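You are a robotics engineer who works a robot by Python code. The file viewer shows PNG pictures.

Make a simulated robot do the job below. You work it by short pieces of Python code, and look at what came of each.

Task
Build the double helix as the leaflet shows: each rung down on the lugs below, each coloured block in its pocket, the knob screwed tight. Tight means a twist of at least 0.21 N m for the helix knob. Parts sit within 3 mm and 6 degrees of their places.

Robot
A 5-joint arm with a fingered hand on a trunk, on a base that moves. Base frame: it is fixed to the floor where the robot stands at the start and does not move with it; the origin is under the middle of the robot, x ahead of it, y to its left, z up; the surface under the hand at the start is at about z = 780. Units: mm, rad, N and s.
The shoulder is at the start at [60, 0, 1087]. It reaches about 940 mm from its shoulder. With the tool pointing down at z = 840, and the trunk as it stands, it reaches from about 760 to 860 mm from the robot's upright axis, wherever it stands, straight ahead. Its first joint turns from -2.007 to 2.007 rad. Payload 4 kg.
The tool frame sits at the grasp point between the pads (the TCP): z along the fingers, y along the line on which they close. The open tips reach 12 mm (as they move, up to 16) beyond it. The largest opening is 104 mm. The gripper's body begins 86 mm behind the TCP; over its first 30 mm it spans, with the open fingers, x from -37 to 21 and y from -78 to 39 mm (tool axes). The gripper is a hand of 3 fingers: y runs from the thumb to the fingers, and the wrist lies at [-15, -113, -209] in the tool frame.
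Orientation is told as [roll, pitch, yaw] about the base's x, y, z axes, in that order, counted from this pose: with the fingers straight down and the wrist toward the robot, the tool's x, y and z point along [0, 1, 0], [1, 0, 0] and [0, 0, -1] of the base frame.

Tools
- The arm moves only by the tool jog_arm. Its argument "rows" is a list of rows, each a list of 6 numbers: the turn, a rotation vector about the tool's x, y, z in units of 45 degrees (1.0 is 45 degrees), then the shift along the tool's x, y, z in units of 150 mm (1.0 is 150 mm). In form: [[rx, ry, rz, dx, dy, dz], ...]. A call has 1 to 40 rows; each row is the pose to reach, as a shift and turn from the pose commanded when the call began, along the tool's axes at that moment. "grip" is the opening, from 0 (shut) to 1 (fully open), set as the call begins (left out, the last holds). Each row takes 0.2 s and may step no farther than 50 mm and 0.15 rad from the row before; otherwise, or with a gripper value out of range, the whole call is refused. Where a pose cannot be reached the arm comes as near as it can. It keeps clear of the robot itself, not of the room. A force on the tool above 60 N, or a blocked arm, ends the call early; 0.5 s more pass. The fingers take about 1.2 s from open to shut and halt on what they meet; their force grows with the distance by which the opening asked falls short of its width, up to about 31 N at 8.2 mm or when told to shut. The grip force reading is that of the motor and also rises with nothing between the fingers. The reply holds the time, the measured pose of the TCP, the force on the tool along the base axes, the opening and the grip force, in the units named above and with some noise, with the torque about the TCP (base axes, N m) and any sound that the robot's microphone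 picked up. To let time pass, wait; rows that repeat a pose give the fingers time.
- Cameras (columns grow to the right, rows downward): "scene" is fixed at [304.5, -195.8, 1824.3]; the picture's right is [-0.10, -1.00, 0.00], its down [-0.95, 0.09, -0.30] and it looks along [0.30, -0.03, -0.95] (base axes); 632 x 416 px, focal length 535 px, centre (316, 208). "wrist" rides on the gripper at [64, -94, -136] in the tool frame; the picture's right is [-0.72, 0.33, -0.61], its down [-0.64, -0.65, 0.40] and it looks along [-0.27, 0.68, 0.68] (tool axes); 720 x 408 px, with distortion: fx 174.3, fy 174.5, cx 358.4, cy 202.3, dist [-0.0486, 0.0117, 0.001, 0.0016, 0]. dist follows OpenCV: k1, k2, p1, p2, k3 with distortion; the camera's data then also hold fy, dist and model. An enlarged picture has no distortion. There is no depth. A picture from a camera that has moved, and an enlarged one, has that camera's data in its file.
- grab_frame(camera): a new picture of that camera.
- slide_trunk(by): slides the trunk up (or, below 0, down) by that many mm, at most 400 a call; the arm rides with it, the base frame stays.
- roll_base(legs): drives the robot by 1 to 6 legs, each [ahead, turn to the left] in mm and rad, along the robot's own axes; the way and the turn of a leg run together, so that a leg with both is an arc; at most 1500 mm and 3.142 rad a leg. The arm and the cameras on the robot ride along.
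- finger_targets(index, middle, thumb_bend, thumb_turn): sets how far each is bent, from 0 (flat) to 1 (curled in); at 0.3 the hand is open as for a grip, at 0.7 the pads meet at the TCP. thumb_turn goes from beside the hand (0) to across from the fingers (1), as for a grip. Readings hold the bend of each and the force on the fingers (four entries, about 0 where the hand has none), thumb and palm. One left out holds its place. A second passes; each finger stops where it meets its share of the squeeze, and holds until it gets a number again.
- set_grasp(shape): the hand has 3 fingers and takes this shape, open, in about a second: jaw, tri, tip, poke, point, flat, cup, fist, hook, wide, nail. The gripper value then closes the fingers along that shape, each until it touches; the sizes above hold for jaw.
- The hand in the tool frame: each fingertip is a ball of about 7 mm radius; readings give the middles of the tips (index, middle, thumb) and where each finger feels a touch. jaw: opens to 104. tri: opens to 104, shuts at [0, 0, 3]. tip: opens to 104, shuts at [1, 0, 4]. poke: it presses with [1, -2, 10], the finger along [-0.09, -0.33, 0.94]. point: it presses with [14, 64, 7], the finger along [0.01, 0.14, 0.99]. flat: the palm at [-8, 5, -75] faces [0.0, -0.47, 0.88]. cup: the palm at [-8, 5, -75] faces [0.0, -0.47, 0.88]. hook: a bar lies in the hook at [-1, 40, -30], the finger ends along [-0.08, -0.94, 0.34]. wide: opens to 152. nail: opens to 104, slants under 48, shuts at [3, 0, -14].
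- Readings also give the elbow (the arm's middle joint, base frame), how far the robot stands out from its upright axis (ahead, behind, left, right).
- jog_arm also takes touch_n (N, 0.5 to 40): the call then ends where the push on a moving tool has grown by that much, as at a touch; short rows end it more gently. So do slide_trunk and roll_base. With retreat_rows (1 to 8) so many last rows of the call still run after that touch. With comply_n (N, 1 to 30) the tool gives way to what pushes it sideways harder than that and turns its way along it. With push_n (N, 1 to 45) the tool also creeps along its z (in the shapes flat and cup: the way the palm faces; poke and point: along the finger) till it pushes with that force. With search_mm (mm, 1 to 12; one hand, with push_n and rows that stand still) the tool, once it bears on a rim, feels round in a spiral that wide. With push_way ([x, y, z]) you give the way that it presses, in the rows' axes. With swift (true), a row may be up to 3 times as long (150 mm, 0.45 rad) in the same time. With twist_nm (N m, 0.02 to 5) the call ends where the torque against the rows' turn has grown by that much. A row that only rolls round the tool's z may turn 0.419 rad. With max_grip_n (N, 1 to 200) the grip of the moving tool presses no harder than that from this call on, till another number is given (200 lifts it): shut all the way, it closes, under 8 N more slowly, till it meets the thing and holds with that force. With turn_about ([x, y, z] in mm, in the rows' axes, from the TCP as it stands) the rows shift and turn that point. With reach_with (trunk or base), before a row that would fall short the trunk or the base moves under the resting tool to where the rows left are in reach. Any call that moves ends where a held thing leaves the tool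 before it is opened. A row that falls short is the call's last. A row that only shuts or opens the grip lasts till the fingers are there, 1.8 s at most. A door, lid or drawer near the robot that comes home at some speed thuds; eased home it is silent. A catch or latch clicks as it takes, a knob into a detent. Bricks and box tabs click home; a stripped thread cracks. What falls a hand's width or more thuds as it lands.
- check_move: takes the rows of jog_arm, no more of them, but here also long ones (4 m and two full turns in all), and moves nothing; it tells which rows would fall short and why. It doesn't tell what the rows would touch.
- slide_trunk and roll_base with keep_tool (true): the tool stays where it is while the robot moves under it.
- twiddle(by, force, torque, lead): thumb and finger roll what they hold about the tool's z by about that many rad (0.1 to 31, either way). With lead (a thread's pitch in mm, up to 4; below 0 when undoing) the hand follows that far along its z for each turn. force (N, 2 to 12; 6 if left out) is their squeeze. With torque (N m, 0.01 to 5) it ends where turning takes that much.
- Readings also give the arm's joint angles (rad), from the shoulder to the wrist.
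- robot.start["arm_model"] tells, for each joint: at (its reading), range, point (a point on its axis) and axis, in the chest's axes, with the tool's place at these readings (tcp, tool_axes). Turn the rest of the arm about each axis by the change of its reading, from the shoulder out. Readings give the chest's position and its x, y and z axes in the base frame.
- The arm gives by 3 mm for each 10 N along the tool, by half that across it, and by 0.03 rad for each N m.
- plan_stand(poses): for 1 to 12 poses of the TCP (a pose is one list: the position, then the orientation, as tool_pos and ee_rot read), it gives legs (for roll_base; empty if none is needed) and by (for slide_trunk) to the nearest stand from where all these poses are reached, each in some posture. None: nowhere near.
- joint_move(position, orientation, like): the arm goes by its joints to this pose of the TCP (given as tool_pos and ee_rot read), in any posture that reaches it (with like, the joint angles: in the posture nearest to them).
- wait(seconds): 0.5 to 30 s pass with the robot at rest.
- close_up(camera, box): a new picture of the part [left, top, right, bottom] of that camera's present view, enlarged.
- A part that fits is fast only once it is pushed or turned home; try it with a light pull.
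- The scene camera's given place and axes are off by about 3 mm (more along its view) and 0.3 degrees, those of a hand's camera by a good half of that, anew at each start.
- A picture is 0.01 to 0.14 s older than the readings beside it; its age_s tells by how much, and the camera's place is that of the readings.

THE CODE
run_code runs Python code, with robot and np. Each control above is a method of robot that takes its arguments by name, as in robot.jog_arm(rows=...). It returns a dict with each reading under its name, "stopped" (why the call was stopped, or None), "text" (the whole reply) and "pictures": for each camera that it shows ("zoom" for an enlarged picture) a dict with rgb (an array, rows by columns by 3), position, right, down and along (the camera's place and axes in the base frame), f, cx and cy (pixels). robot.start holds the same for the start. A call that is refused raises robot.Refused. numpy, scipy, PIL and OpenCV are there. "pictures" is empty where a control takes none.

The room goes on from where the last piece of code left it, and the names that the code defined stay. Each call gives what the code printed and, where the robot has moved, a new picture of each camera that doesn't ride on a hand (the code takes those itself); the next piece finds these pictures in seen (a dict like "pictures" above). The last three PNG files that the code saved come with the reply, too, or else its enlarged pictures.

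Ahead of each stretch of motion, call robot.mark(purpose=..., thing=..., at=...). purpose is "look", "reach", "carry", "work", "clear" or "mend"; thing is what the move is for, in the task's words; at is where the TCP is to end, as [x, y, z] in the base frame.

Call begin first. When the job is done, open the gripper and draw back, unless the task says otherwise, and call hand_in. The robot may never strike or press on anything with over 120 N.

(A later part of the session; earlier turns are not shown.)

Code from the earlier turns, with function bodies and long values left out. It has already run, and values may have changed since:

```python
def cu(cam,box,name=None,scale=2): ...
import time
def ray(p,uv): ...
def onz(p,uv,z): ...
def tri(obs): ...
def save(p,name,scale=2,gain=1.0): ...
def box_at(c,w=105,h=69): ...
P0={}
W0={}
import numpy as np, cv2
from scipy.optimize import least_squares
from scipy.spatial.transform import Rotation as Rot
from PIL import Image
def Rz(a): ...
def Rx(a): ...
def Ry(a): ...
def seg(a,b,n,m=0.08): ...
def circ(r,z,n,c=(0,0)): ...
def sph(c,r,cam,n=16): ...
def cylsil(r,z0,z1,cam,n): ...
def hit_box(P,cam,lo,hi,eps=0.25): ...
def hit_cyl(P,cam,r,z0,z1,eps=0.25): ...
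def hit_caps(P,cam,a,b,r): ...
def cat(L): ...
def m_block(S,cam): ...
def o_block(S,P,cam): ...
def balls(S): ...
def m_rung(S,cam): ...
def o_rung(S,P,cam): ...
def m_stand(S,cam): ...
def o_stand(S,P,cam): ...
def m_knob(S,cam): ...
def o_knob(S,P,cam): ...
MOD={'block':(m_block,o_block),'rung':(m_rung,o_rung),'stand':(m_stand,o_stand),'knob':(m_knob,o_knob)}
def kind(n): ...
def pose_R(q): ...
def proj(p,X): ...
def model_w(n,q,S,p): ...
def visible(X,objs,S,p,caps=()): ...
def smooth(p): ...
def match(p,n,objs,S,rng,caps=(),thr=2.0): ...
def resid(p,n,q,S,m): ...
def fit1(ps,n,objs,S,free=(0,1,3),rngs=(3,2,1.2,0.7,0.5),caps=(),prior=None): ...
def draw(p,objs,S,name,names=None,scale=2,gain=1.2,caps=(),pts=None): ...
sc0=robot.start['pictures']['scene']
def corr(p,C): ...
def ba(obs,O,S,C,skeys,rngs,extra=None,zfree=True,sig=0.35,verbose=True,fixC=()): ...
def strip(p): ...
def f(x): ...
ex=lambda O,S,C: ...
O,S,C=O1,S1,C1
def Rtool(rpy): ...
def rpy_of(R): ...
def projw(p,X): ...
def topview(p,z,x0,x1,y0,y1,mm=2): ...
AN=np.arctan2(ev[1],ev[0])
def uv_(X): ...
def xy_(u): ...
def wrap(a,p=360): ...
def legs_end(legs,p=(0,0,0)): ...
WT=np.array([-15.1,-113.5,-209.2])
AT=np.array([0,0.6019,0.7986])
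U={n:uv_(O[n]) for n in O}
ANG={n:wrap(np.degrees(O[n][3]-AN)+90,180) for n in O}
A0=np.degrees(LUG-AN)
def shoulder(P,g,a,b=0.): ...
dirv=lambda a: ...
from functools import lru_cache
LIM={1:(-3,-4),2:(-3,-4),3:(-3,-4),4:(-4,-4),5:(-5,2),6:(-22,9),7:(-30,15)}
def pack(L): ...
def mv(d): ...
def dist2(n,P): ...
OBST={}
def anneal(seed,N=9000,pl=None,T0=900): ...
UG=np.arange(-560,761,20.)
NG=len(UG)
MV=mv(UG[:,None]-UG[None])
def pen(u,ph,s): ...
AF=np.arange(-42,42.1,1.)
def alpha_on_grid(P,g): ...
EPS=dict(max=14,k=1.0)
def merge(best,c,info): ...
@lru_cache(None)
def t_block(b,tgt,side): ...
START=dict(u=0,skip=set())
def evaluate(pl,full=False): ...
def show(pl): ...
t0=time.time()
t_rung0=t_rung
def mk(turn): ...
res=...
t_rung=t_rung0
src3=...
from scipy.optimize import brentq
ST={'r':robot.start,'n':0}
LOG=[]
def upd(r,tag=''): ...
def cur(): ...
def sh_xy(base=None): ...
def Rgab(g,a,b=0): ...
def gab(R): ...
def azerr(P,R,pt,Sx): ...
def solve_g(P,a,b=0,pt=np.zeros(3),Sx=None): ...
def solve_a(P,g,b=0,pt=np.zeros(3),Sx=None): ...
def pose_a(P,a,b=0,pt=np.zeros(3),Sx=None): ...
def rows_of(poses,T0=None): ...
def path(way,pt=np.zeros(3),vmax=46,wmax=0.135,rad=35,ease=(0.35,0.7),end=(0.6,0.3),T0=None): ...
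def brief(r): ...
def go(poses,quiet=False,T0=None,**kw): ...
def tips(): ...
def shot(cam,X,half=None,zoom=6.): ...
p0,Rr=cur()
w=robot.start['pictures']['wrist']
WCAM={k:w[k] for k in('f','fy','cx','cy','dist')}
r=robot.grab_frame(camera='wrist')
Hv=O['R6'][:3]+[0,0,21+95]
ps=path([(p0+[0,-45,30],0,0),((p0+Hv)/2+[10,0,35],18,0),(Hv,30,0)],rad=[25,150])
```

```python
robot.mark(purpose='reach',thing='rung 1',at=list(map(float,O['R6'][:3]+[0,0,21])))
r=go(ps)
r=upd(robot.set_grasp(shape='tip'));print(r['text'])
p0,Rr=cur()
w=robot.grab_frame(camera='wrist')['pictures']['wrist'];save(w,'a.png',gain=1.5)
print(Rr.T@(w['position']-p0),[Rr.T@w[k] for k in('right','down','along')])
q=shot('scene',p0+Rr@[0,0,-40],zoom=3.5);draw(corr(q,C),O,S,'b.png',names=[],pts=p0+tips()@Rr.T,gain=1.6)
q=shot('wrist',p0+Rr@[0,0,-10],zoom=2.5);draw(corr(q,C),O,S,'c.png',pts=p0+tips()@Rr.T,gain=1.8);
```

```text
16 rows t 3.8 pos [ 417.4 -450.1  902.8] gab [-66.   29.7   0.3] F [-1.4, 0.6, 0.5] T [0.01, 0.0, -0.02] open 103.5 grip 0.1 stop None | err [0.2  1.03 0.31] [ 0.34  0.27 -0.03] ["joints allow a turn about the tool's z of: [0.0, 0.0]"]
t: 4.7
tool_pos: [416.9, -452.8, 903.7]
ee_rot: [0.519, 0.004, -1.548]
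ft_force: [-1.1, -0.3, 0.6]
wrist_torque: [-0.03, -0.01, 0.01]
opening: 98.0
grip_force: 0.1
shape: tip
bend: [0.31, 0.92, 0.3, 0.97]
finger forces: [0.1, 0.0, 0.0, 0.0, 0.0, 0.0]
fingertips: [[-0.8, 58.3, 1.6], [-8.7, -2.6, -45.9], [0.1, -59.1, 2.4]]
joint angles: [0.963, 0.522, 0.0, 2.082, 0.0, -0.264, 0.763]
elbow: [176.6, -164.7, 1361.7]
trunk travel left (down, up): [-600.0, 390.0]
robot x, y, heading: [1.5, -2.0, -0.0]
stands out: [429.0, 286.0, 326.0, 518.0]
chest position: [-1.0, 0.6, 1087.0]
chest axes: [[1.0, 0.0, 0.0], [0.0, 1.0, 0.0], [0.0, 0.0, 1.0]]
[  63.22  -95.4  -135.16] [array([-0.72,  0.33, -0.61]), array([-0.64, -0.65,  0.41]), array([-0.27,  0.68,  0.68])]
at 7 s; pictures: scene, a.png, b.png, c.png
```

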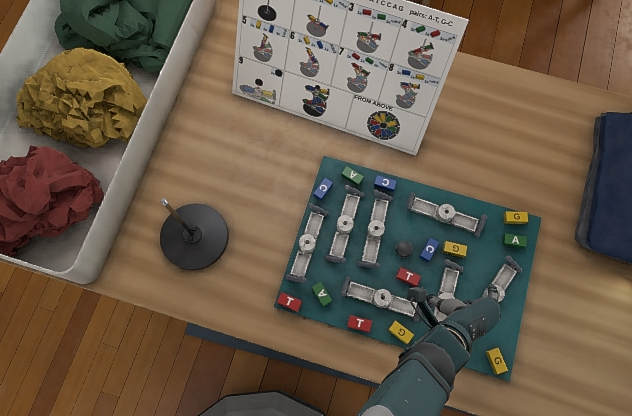

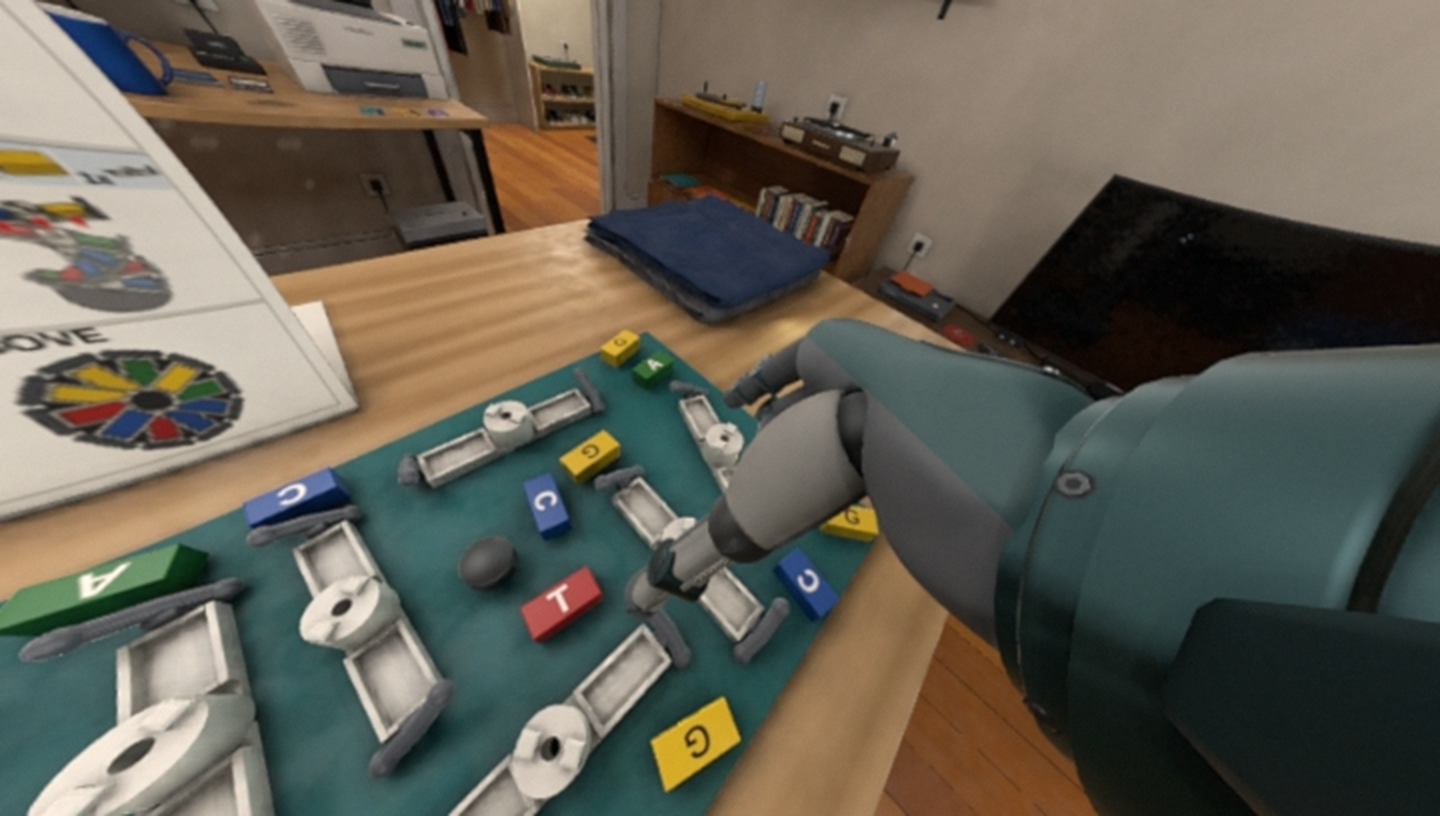

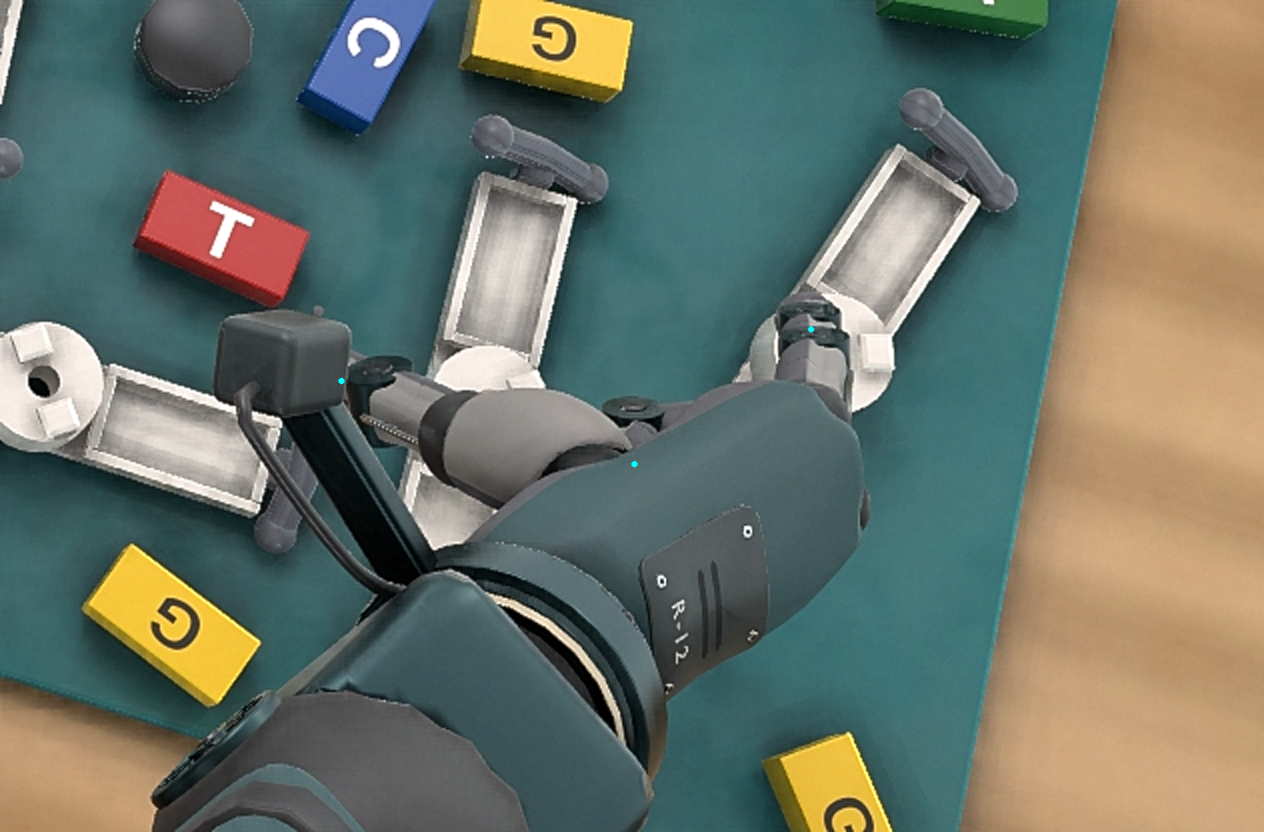

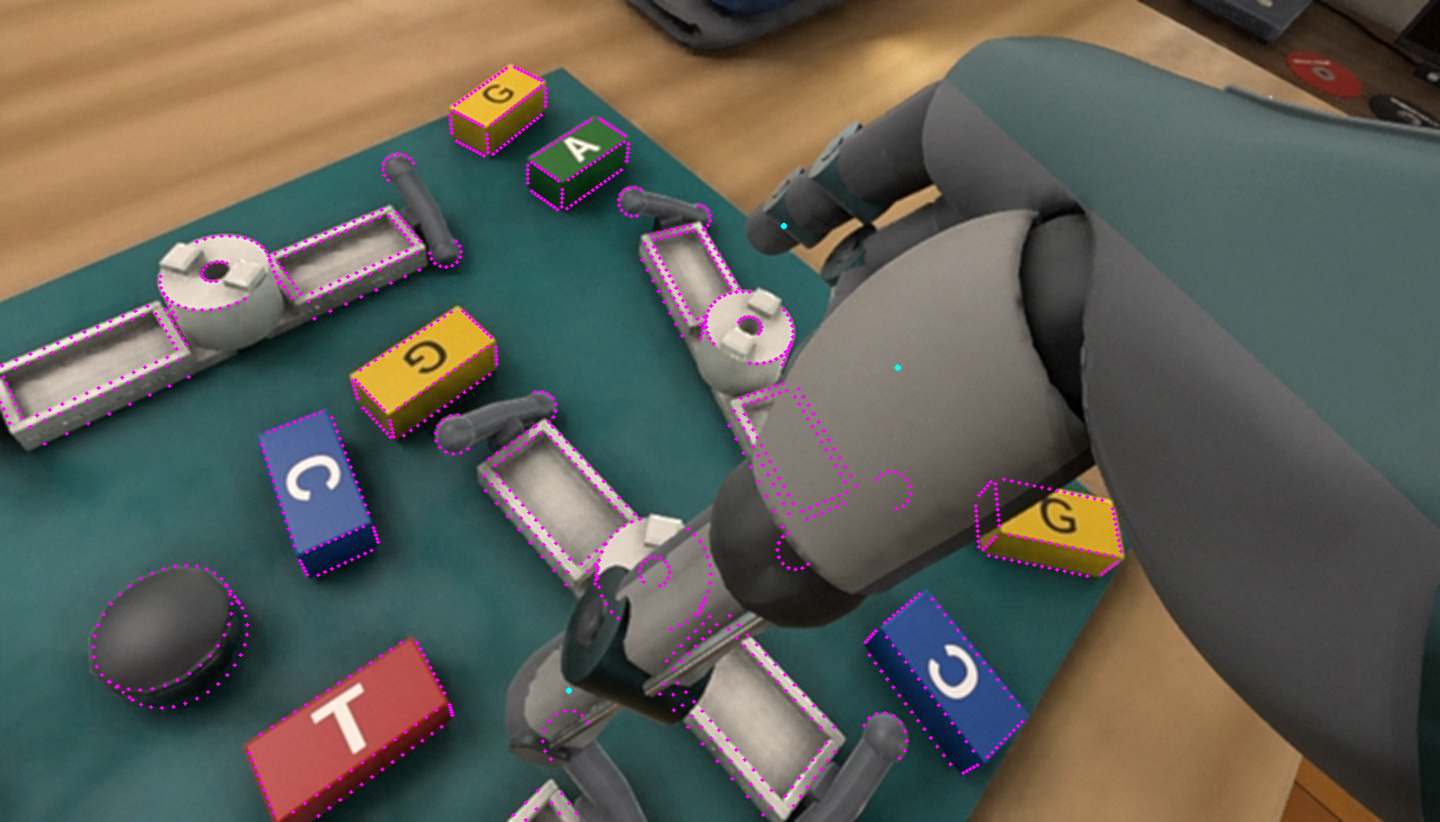

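```python
qw=q;qs=shot('scene',p0+Rr@[0,0,-40],zoom=3.5)
for i in range(4):
    w=robot.grab_frame(camera='wrist')['pictures']['wrist'];print(w['position'],np.round(w['along'],4).tolist(),np.round(w['right'],4).tolist())
for nm,s,w_ in(('IP',(383,395),(640,645)),('MCP',(445,430),(790,545)),('CMC',(590,470),(1060,300))):
    X,e=tri([(corr(qs,C),np.array(s)/2),(corr(qw,C),np.array(w_)/2)]);print(nm,Rr.T@(X-p0),e)
W1={n:shot('wrist',O[n][:3]+[0,0,10],zoom=z) for n,z in(('R4',4),('C3',5),('T1',5),('R5',3),('R3',3),('C4',5),('A2',6),('G3',4))}
P0['stand2']=shot('scene',O['stand'][:3]+[0,0,60],zoom=4.6)
P0['rodtop']=shot('scene',O['stand'][:3]+[0,0,170],zoom=6)
draw(corr(P0['stand2'],C),O,S,'a.png',gain=1.8);draw(corr(W1['R3'],C),O,S,'b.png',gain=1.4);draw(corr(W1['T1'],C),O,S,'c.png',gain=1.8,names=[]);
```

```text
[ 402.6 -358.2 1052.8] [0.1212, -0.6784, -0.7246] [-0.9212, -0.3486, 0.1725]
[ 402.6 -358.2 1052.8] [0.1212, -0.6784, -0.7246] [-0.9212, -0.3487, 0.1725]
[ 402.6 -358.2 1052.8] [0.1212, -0.6785, -0.7246] [-0.9212, -0.3487, 0.1725]
[ 402.6 -358.2 1052.8] [0.1212, -0.6784, -0.7246] [-0.9212, -0.3486, 0.1725]
IP [  6.35 -56.27 -24.84] [np.float64(0.7402516373252473), np.float64(0.7402516373252116)]
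MCP [ 11.61 -50.8  -59.86] [np.float64(0.19734910819419504), np.float64(0.19734910819417803)]
CMC [ 12.32 -28.1  -93.03] [np.float64(0.78935687131608), np.float64(0.7893568713159106)]
at 11 s; pictures: a.png, b.png, c.png
```

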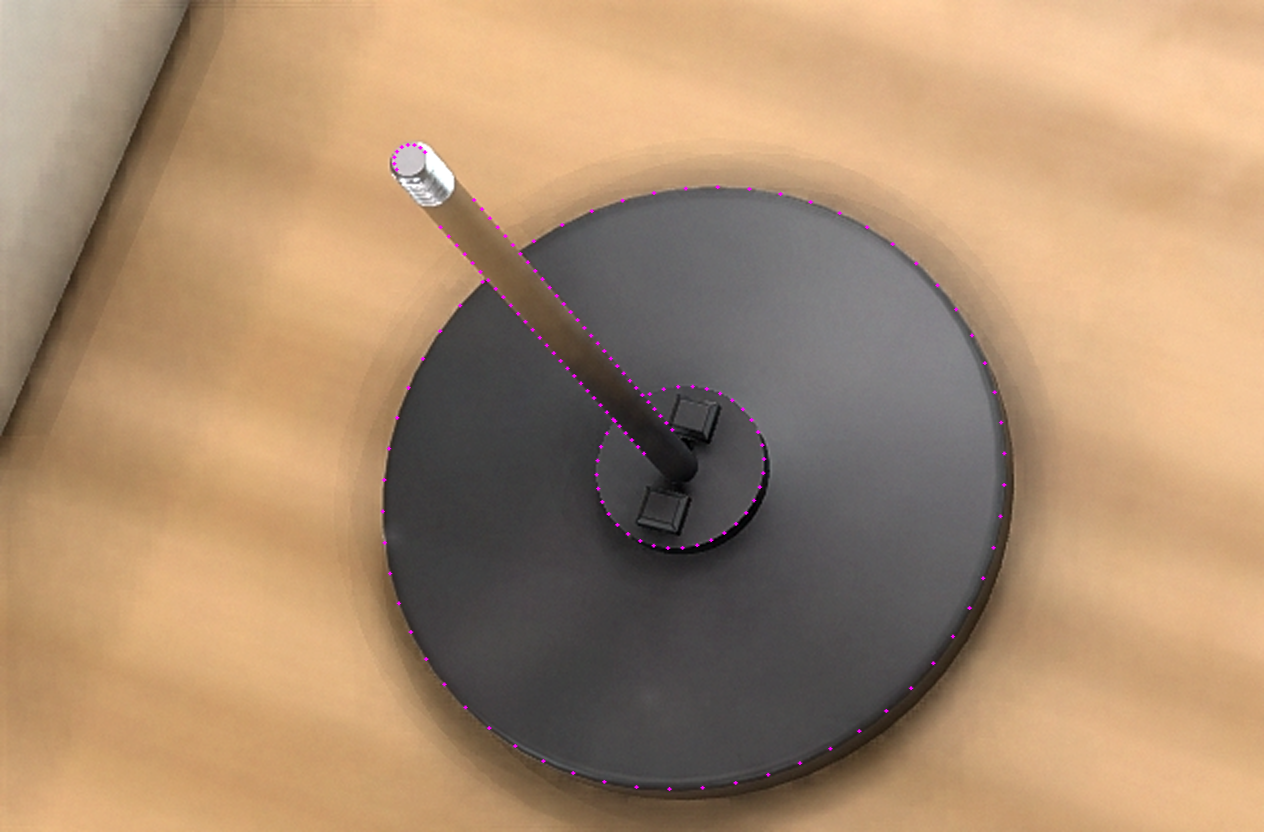

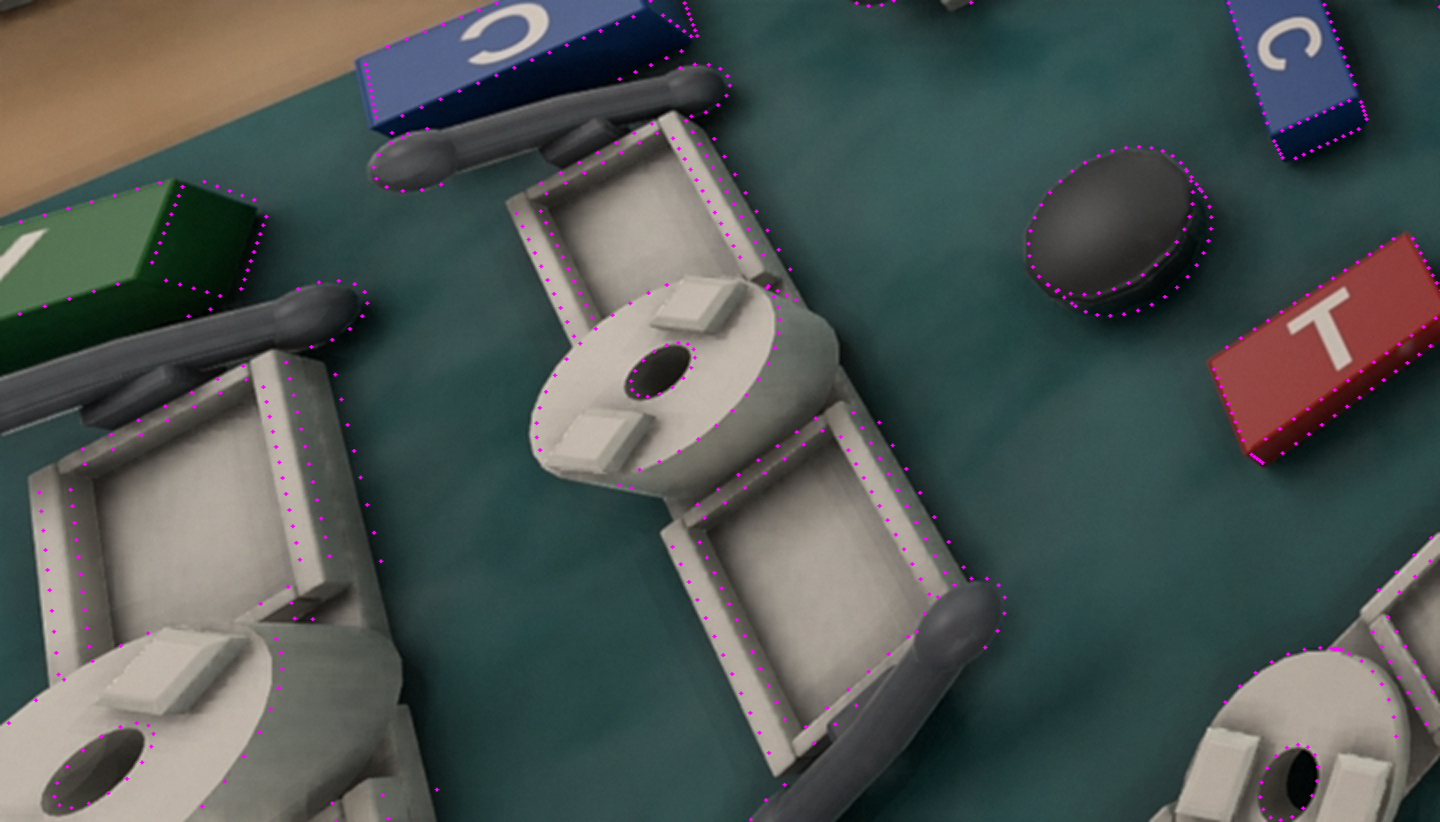

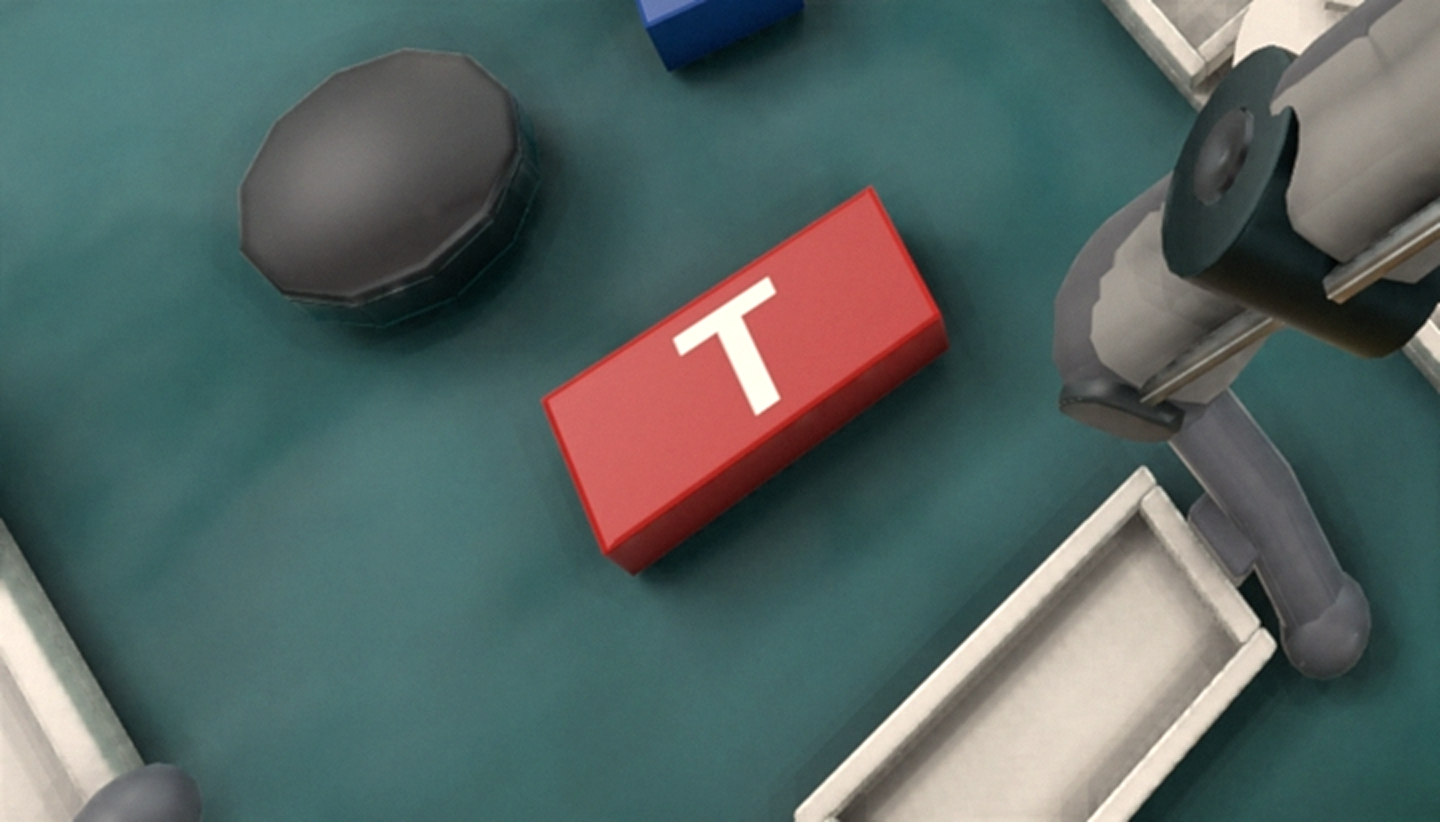

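```python
src4=r'''
def m_stand(S,cam):
    L=[circ(S['sr'],S['sh'],60),circ(S['cr'],S['ch'],36)]
    L+=cylsil(S['rr'],S['ch']+6,S['rh']-14,cam,30)
    L.append(circ(S['rt'],S['rh'],20))
    return cat(L)
def o_stand(S,P,cam):
    return hit_cyl(P,cam,S['rr'],0,S['rh']-1.2,0.15)|hit_cyl(P,cam,S['cr'],0,S['ch'],0.1)|hit_cyl(P,cam,S['rt'],0,S['rh'],0.1)
def m_knob(S,cam):
    return cat([circ(S['kr']-0.4,S['kh'],36),circ(S['kr'],S['kb'],36)]+cylsil(S['kr'],S['kb'],S['kh'],cam,4))
def o_knob(S,P,cam): return hit_cyl(P,cam,S['kr']-0.4,S['kb'],S['kh'],0.1)
MOD.update(stand=(m_stand,o_stand),knob=(m_knob,o_knob))
def Bof(p):
    B=np.stack([p['right'],p['down'],p['along']],1);U_,_,Vt=np.linalg.svd(B);return U_@Vt
MS=[]
def mount():
    Rm=Rot.from_matrix([m[0] for m in MS]).mean().as_matrix();t=np.mean([m[1] for m in MS],0)
    w=len(MS)/1.3**2;return Rm,(t*w+np.array([64,-94,-136])/0.3**2)/(w+1/0.3**2)
def tool_of(p):
    Rm,t=mount();R=Bof(p)@Rm.T;return p['position']-R@t,R
def upd(r,tag=''):
    if 'tool_pos' in r:
        ST['r']=r;ST['n']+=1;w=robot.grab_frame(camera='wrist')['pictures']['wrist'];ST['w']=w
        R=Rtool(r['ee_rot']);MS.append((R.T@Bof(w),R.T@(w['position']-r['tool_pos'])))
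        LOG.append((tag,{k:v for k,v in r.items() if k not in('pictures','text')},strip(w)))
    return r
def refresh(): ST['w']=robot.grab_frame(camera='wrist')['pictures']['wrist']
def cur(): return tool_of(ST['w'])
def hand_caps(tp):
    """capsules of the hand in the tool frame, from the fingertip middles"""
    ix,md,th=np.array(tp,float);cmc=np.array([8,-28,-93.]);mcp=np.array([0,22,-68.])
    d=th-cmc;n=np.cross(d,[1,0,0]);n/=np.linalg.norm(n);n*=-np.sign(n[1]);b=np.sqrt(max(0,104**2-d@d))*0.4+2
    t1=cmc+d*0.38+n*b;t2=cmc+d*0.73+n*b*0.8
    d=ix-mcp;n=np.cross(d,[1,0,0]);n/=np.linalg.norm(n);n*=np.sign(n[1]);b=np.sqrt(max(0,88**2-d@d))*0.4+3
    i1=mcp+d*0.48+n*b;i2=mcp+d*0.78+n*b*0.7
    L=[(th,t2,8.5),(t2,t1,10.5),(t1,cmc,14),(ix,i2,8),(i2,i1,9.5),(i1,mcp,11),(md,[-10,8,-26.],8),([-10,8,-26.],[-13,32,-30.],9.5),([-13,32,-30.],[-17,22,-68.],11)]
    L+=[([3,22,-76.],[0,-55,-128.],19),([-19,22,-76.],[-20,-55,-128.],19),([-15,-70,-150.],[-15,-113,-209.],48),([64,-94,-141.],[66,-100,-150.],0.1)]
    return [(np.array(a,float),np.array(b,float),r) for a,b,r in L[:-1]]
def world_caps(T,tp,pad=1.5): return [(T[0]+T[1]@a,T[0]+T[1]@b,r+pad) for a,b,r in hand_caps(tp)]
def shot(cam,X,zoom=6.):
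    if cam=='scene': u=proj(corr(strip(sc0),C),X)[0];W,H=632,416
    else: u=projw(ST['w'],np.atleast_2d(np.array(X,float)))[0];W,H=720,408
    bw,bh=W/zoom,H/zoom;x=np.clip(u[0]-bw/2,0,W-bw);y=np.clip(u[1]-bh/2,0,H-bh)
    q=cu(cam,[int(x),int(y),int(x+bw),int(y+bh)]);q['cam']=cam;q['view']='v%d'%ST['n'];q['T']=tool_of(q) if cam=='wrist' else cur();q['tips']=tips()
    q['caps']=world_caps(q['T'],q['tips'])
    if cam=='scene':
        Wp=q['T'][0]+q['T'][1]@WT;q['caps']+=[(Wp,np.array(ST['r']['elbow'],float),65),(q['T'][0]+q['T'][1]@[66,-98,-142],q['T'][0]+q['T'][1]@[10,-90,-165],19)]
    return q
def drawcaps(p,im,scale=2):
    for a,b,r in p['caps']:
        for t in np.linspace(0,1,4):
            c=a+(b-a)*t;z=(c-p['position'])@p['along']
            if z>r*1.2:
                X,_=sph(c,r-1.5,p['position'],24);cv2.polylines(im,[(proj(p,X)*scale).clip(-9000,9000).astype(np.int32)],True,(0,255,0),1,cv2.LINE_AA)
    return im
'''
open('mot2.py','w').write(src4);exec(src4)
w0=robot.start['pictures']['wrist'];R=Rtool(robot.start['ee_rot']);MS.append((R.T@Bof(w0),R.T@(w0['position']-robot.start['tool_pos'])))
refresh()
for _,r in LOG: R=Rtool(r['ee_rot']);MS.append((R.T@Bof(ST['w']),R.T@(ST['w']['position']-r['tool_pos'])))
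print(mount(),cur()[0],gab(cur()[1]))
for p in W1.values(): p['caps']=world_caps(cur(),tips())
for p in W0.values(): p['caps']=world_caps(tool_of(p),robot.start['fingertips'])
P0['stand']['caps']=[(np.array([563,20,1100.]),np.array([450,3,1227.]),50)]
S.update(kb=3.5,rt=2.9,rh=S['rh']-2)
obs=[(P0[n],[n]) for n in O if n!='stand']+[(P0['stand2'],['stand']),(P0['rodtop'],['stand'])]
obs+=[(W0['r123'],['R1','R2','R3','C1','A1','C2']),(W0['r123b'],['R1','R2','R3','knob','C3']),(W0['r5'],['A3','T1','C3','G2','knob']),(W0['r4'],['R4','G1']),(W0['stand'],['stand'])]
obs+=[(W1['R4'],['R4']),(W1['C3'],['C3','G2']),(W1['T1'],['T1','knob']),(W1['R5'],['R5']),(W1['R3'],['R3','R2','C2','A1']),(W1['C4'],['C4','R6']),(W1['A2'],['A2','G1','R7']),(W1['G3'],['G3'])]
ex=lambda O,S,C: np.array([(O['stand'][2]-780)/5,(O['R1'][2]-O['stand'][2]-3)/1.0])
O1,S1,C1,sd=ba(obs,O,S,C,[k for k in S if k not in('pz',)],(2.5,1.5,1,0.7,0.5),extra=ex)
print({k:round(float(v),2) for k,v in S1.items()});print(C1);print(O1['stand'],O1['R6'],O['R6'],sd[('Z',0,0)],sd[('O','R6',0)],[round(sd[('C','wrist',i)],2) for i in range(6)])
qw['caps']=world_caps(cur(),tips());qs['caps']=qw['caps']
for q,n in((qw,'a.png'),(qs,'b.png')): pc=corr(q,C1);Image.fromarray(drawcaps(pc,draw(pc,O1,S1,None,names=[],gain=1.6))).save(n)
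```

```text
(array([[-0.72, -0.64, -0.27],
       [ 0.33, -0.65,  0.68],
       [-0.61,  0.41,  0.68]]), array([  63.91,  -93.93, -135.95])) [ 416.78 -451.14  902.63] [-65.98  29.76   0.26]
2.5 6696 0.101 0.74
1.5 6697 0.086 0.15
1 6663 0.08 0.06
0.7 6626 0.09 0.07
0.5 6598 0.083 0.08
{'bl': 42.0, 'bw': 20.03, 'bh': 17.22, 'hr': 16.0, 'hh': 27.48, 'ho': 4.22, 'tw': 26.83, 'pw': 20.93, 'th': 10.21, 'pz': 4.0, 't0': 17.19, 't1': 65.92, 'p0': 20.18, 'p1': 62.82, 'br': 74.0, 'ba': 0.21, 'bz0': 6.05, 'bz1': 25.21, 'bR': 5.75, 'sr': 67.6, 'sh': 7.13, 'cr': 17.99, 'ch': 20.64, 'rr': 3.87, 'rh': 231.16, 'rt': 2.91, 'kr': 15.65, 'kh': 17.66, 'kb': 5.32}
{'scene': array([ 3.35, -3.91,  1.  ,  0.32, -0.66,  0.58]), 'wrist': array([-3.34,  1.45, -1.34, -0.71,  1.08, -0.26]), 'v0': array([-0.14,  0.28,  0.55, -0.03,  0.  ,  0.04]), 'v2': array([ 0.27,  0.16, -0.67,  0.02,  0.  , -0.06])}
[594.59  23.91 785.71   0.  ] [ 416.12 -449.18  788.94   -0.4 ] [ 417.2  -451.13  786.49   -0.4 ] 1.4031382965355574 0.5876401406496738 [np.float64(0.72), np.float64(0.85), np.float64(1.01), np.float64(0.59), np.float64(0.74), np.float64(1.29)]
at 13 s; pictures: a.png, b.png
```

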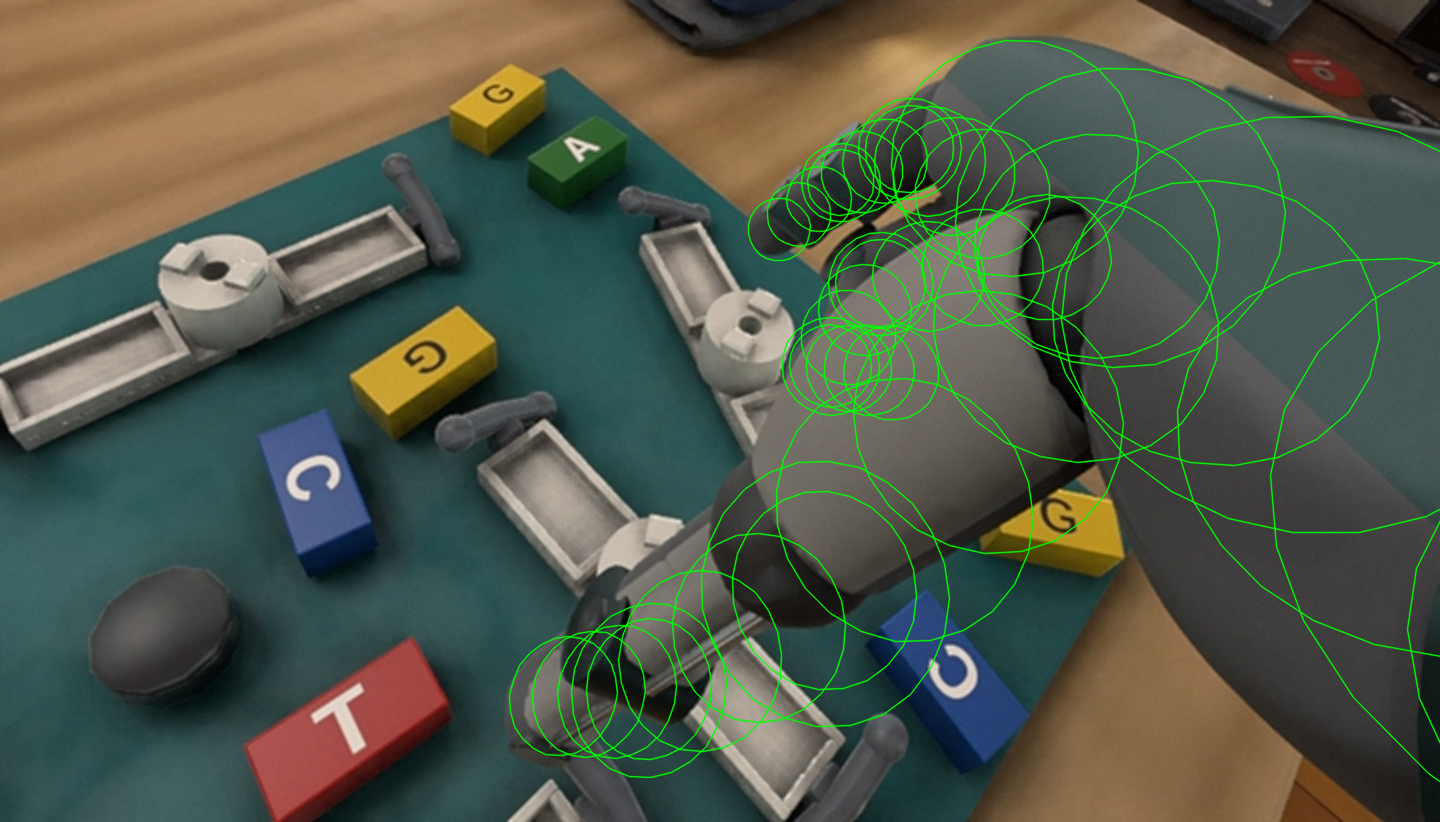

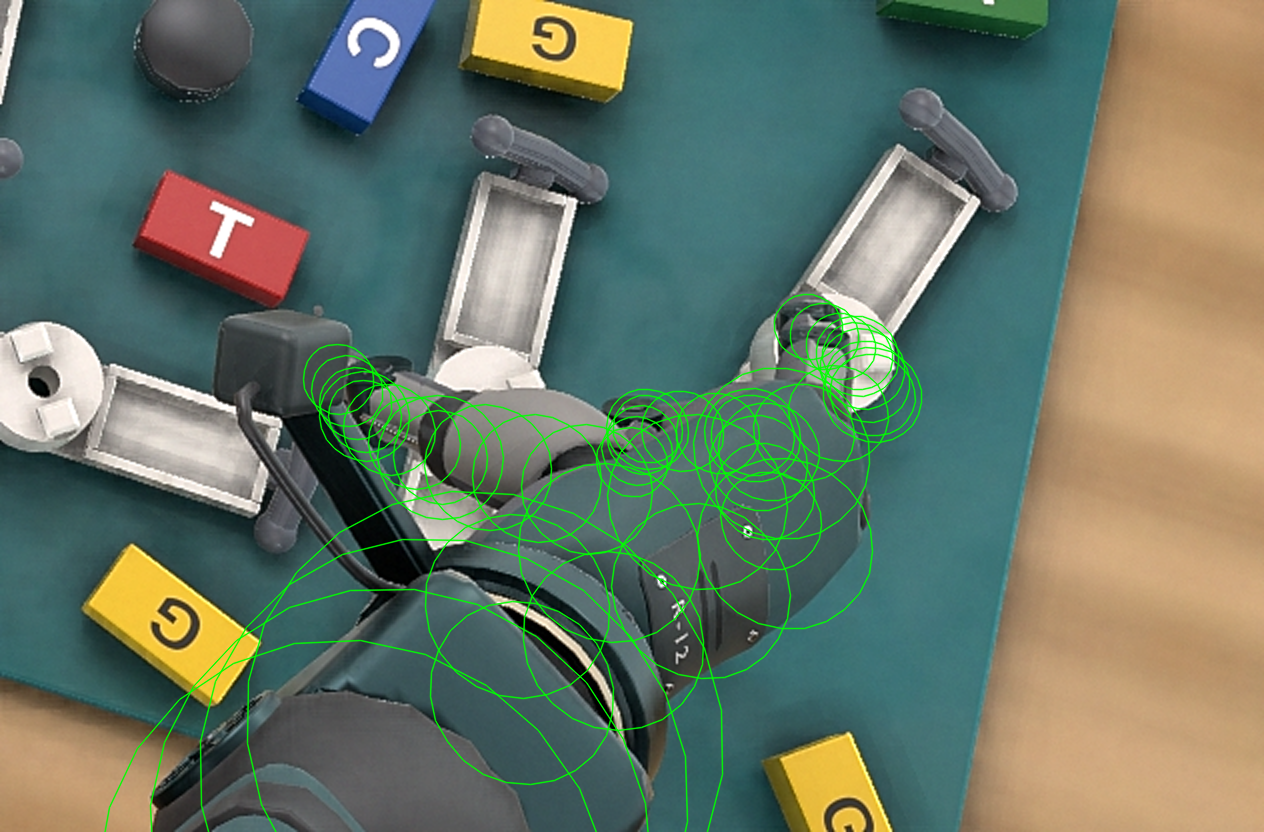

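```python
O,S,C=O1,S1,C1
def hand_caps(tp):
    ix,md,th=np.array(tp,float);cmc=np.array([9,-28,-92.]);mcp=np.array([3,30,-66.])
    d=th-cmc;n=np.cross(d,[1,0,0]);n/=np.linalg.norm(n);n*=-np.sign(n[1]);b=np.sqrt(max(0,103**2-d@d))*0.36+1
    t1=cmc+d*0.38+n*b+[3,0,0];t2=cmc+d*0.73+n*b*0.7+[2,0,0]
    d=ix-mcp;n=np.cross(d,[1,0,0]);n/=np.linalg.norm(n);n*=np.sign(n[1]);b=np.sqrt(max(0,78**2-d@d))*0.4+1
    i1=mcp+d*0.5+n*b;i2=mcp+d*0.8+n*b*0.65
    L=[(th,t2,8),(t2,t1,10.5),(t1,cmc,13.5),(ix,i2,7.5),(i2,i1,9.5),(i1,mcp,11),(md,[-9,7,-26.],8),([-9,7,-26.],[-12,32,-28.],9.5),([-12,32,-28.],[-17,30,-66.],11)]
    L+=[([3,26,-76.],[0,-55,-128.],19),([-19,26,-76.],[-20,-55,-128.],19),([-15,-70,-150.],[-15,-113,-209.],42)]
    return [(np.array(a,float),np.array(b,float),r) for a,b,r in L]
PT=np.array([0.3,0,4.0])
G=O['R6'][:3]+[0,0,19.5]
ps=path([(G,30,0)],pt=PT,vmax=32)
r=go(ps,grip=0.43)
print(r['fingertips'],r['bend'])
def look(names,X=None,zoom=4,files=('a.png','b.png'),objs=None,gain=1.3):
    objs=O if objs is None else objs;refresh()
    X=cur()[0] if X is None else X
    qw=shot('wrist',X,zoom);qs=shot('scene',X,6)
    T=cur();tp=T[0]+tips()@T[1].T
    for q,f in zip((qw,qs),files):
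        if f: draw(corr(q,C),objs,S,f,names=names,caps=q['caps'],pts=tp,gain=gain)
    return qw,qs
qw,qs=look(['R6','T1','C4','G2'],zoom=3.2)
qq,e=fit1([corr(qw,C)],'R6',O,S,free=(0,1,2,3),caps=qw['caps'],rngs=(2,1.2,.7,.5));print(qq-O['R6'],e)
T=cur();print('tips rel hub',T[0]+tips()[[0,2]]@T[1].T-O['R6'][:3])
```

```text
5 rows t 16.0 pos [ 416.1 -448.4  812.3] gab [-66.   30.3  -0.3] F [-0.6, 0.1, -0.2] T [-0.02, -0.04, -0.02] open 40.9 grip 0.0 stop None | err [2.04 0.7  1.2 ] [-0.28 -0.09  0.09] ["joints allow a turn about the tool's z of: [0.0, 0.0]"]
[[0.7, 26.7, 4.6], [-8.8, -4.0, -46.4], [-0.3, -28.8, 3.4]] [0.54, 0.93, 0.54, 1.0]
[-0.04  0.78  0.17 -0.02] (110, 0.1666645194587476)
tips rel hub [[  3.31 -25.99  20.51]
 [  0.56  29.47  20.78]]
at 16 s; pictures: scene, a.png, b.png
```

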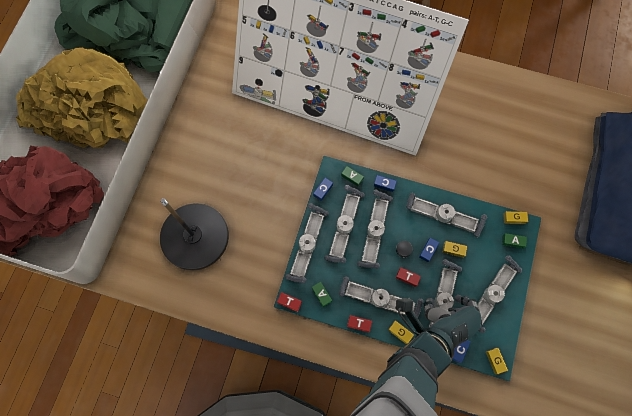

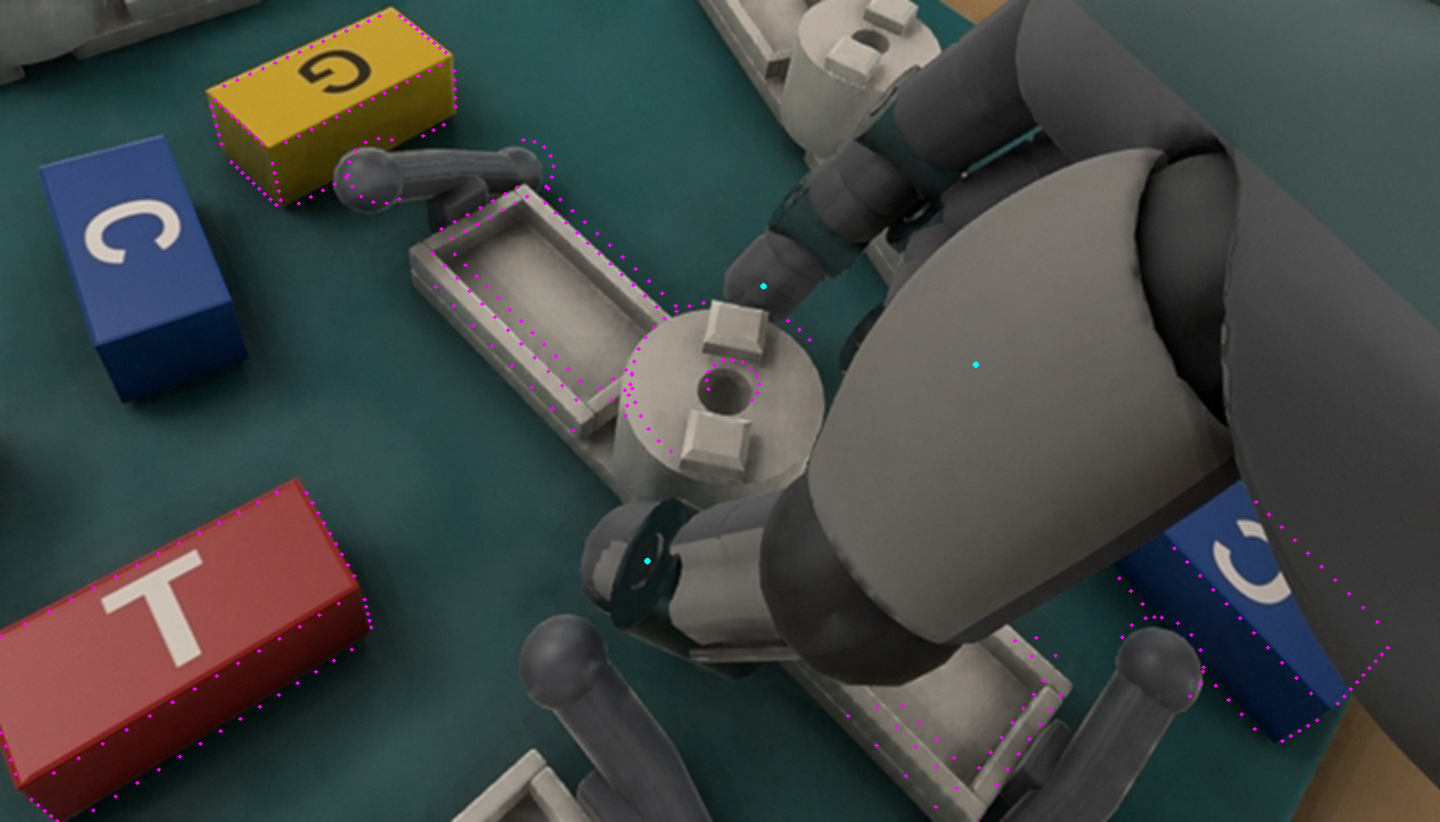

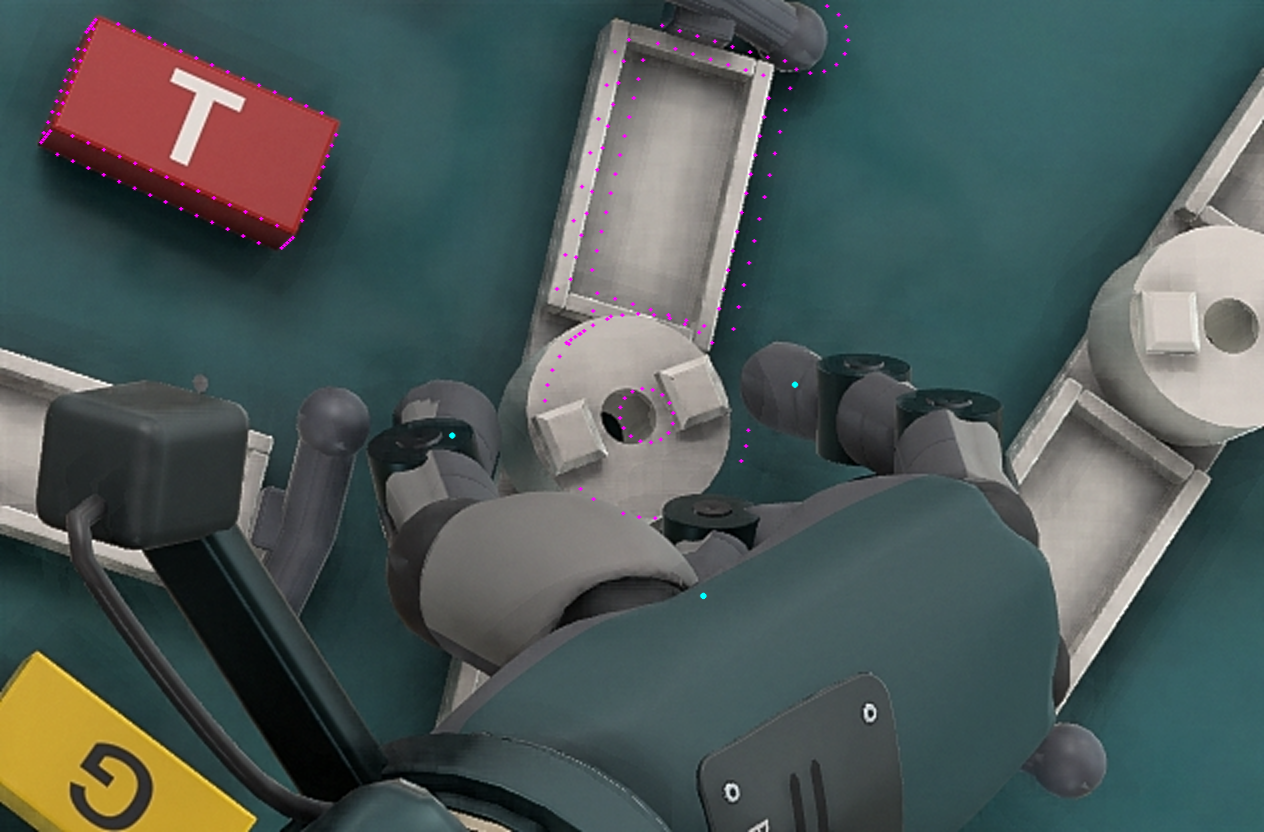

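```python
def refit(n,ps_,objs=None,free=(0,1,3),rngs=(4,3,2,1.2,.7,.5),prior=None):
    objs=O if objs is None else objs
    objs=dict(objs);q=np.array(objs[n],float);free=list(free);sc=np.array([1,1,1,.03,.03,.03])[free];q0=q.copy();pcs=[corr(p,C) for p in ps_]
    for rng in rngs:
        objs[n]=q;M=[match(p,n,objs,S,rng,p.get('caps',())) for p in pcs]
        def f(x):
            qq=q.copy();qq[free]+=x*sc
            return np.concatenate([resid(p,n,qq,S,m) for p,m in zip(pcs,M)]+[(qq-q0)[free]/sc*(0.01 if prior is None else prior)])
        r=least_squares(f,np.zeros(len(free)),loss='cauchy',f_scale=max(0.12,rng*0.25));q=q.copy();q[free]+=r.x*sc
    return q,(len(r.fun),round(float(np.median(abs(r.fun))),3))
def search(n,ps_,objs=None,free=(0,1,3),spread=(3,3,0,0.05),N=10,seed=0,prior=None,rngs=(2.5,1.5,.8,.5)):
    objs=O if objs is None else objs;rnd=np.random.RandomState(seed);best=None;pcs=[corr(p,C) for p in ps_]
    for i in range(N):
        o=dict(objs);q=np.array(o[n],float);q[:len(spread)]+=(rnd.uniform(-1,1,len(spread))*spread if i else 0);o[n]=q
        q,e=refit(n,ps_,o,free,rngs,prior);o[n]=q
        sc=sum(np.exp(-(resid(p,n,q,S,m)/np.maximum(m[3],1e-6)/ (p['f']/np.linalg.norm(q[:3]-p['position']))/0.25)**2).sum() for p in pcs for m in [match(p,n,o,S,0.6,p.get('caps',()))])
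        if best is None or sc>best[0]: best=(sc,q,e)
    return best[1],(round(best[0]),)+best[2]
for n in('R6','R5','R7','C4','G2','G3','G4','T1'):
    s_=shot('scene',O[n][:3],4.6 if n[0]=='R' else 6);q,e=search(n,[s_],N=8 if n[0]=='R' else 2);print(n,(q-O[n])*[1,1,1,57.3],e)
    if n in('R6','R5'): O[n]=q
qw2=shot('wrist',O['R5'][:3]+[-10,-45,0],2.2)
draw(corr(qw2,C),O,S,'a.png',caps=qw2['caps']);print(LOG[-1][1])
```

```text
R6 [0.1  2.79 0.   0.45] (116, 140, 0.007)
R5 [ 0.72  3.26  0.   -0.09] (167, 195, 0.011)
R7 [ 0.    0.01  0.   -0.01] (160, 185, 0.013)
C4 [-0.02  0.09  0.   -0.08] (19, 23, 0.008)
G2 [-0.01  0.    0.    0.13] (77, 87, 0.012)
G3 [ 0.08  0.01  0.   -0.06] (25, 31, 0.024)
G4 [0.05 0.   0.   0.11] (77, 87, 0.062)
T1 [-0.1  -0.2   0.   -0.19] (47, 71, 0.084)
{'stopped': None, 't': 16.0, 'tool_pos': [416.1, -448.4, 812.3], 'ee_rot': [0.528, -0.006, -1.548], 'ft_force': [-0.6, 0.1, -0.2], 'wrist_torque': [-0.02, -0.04, -0.02], 'opening': 40.9, 'grip_force': 0.0, 'shape': 'tip', 'bend': [0.54, 0.93, 0.54, 1.0], 'finger forces': [0.1, 0.0, 0.1, 0.1, 0.1, 0.0], 'fingertips': [[0.7, 26.7, 4.6], [-8.8, -4.0, -46.4], [-0.3, -28.8, 3.4]], 'joint angles': [0.962, 0.756, 0.0, 2.056, 0.0, -0.483, 0.764], 'elbow': [208.9, -210.5, 1307.5], "joints allow a turn about the tool's z of": [0.0, 0.0], 'trunk travel left (down, up)': [-600.0, 390.0], 'robot x, y, heading': [1.5, -2.0, -0.0], 'stands out': [429.0, 286.0, 326.0, 499.0], 'chest position': [-1.0, 0.7, 1087.0], 'chest axes': [[1.0, 0.0, 0.0001], [0.0, 1.0, 0.0], [-0.0001, 0.0, 1.0]]}
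at 16 s; pictures: a.png
```

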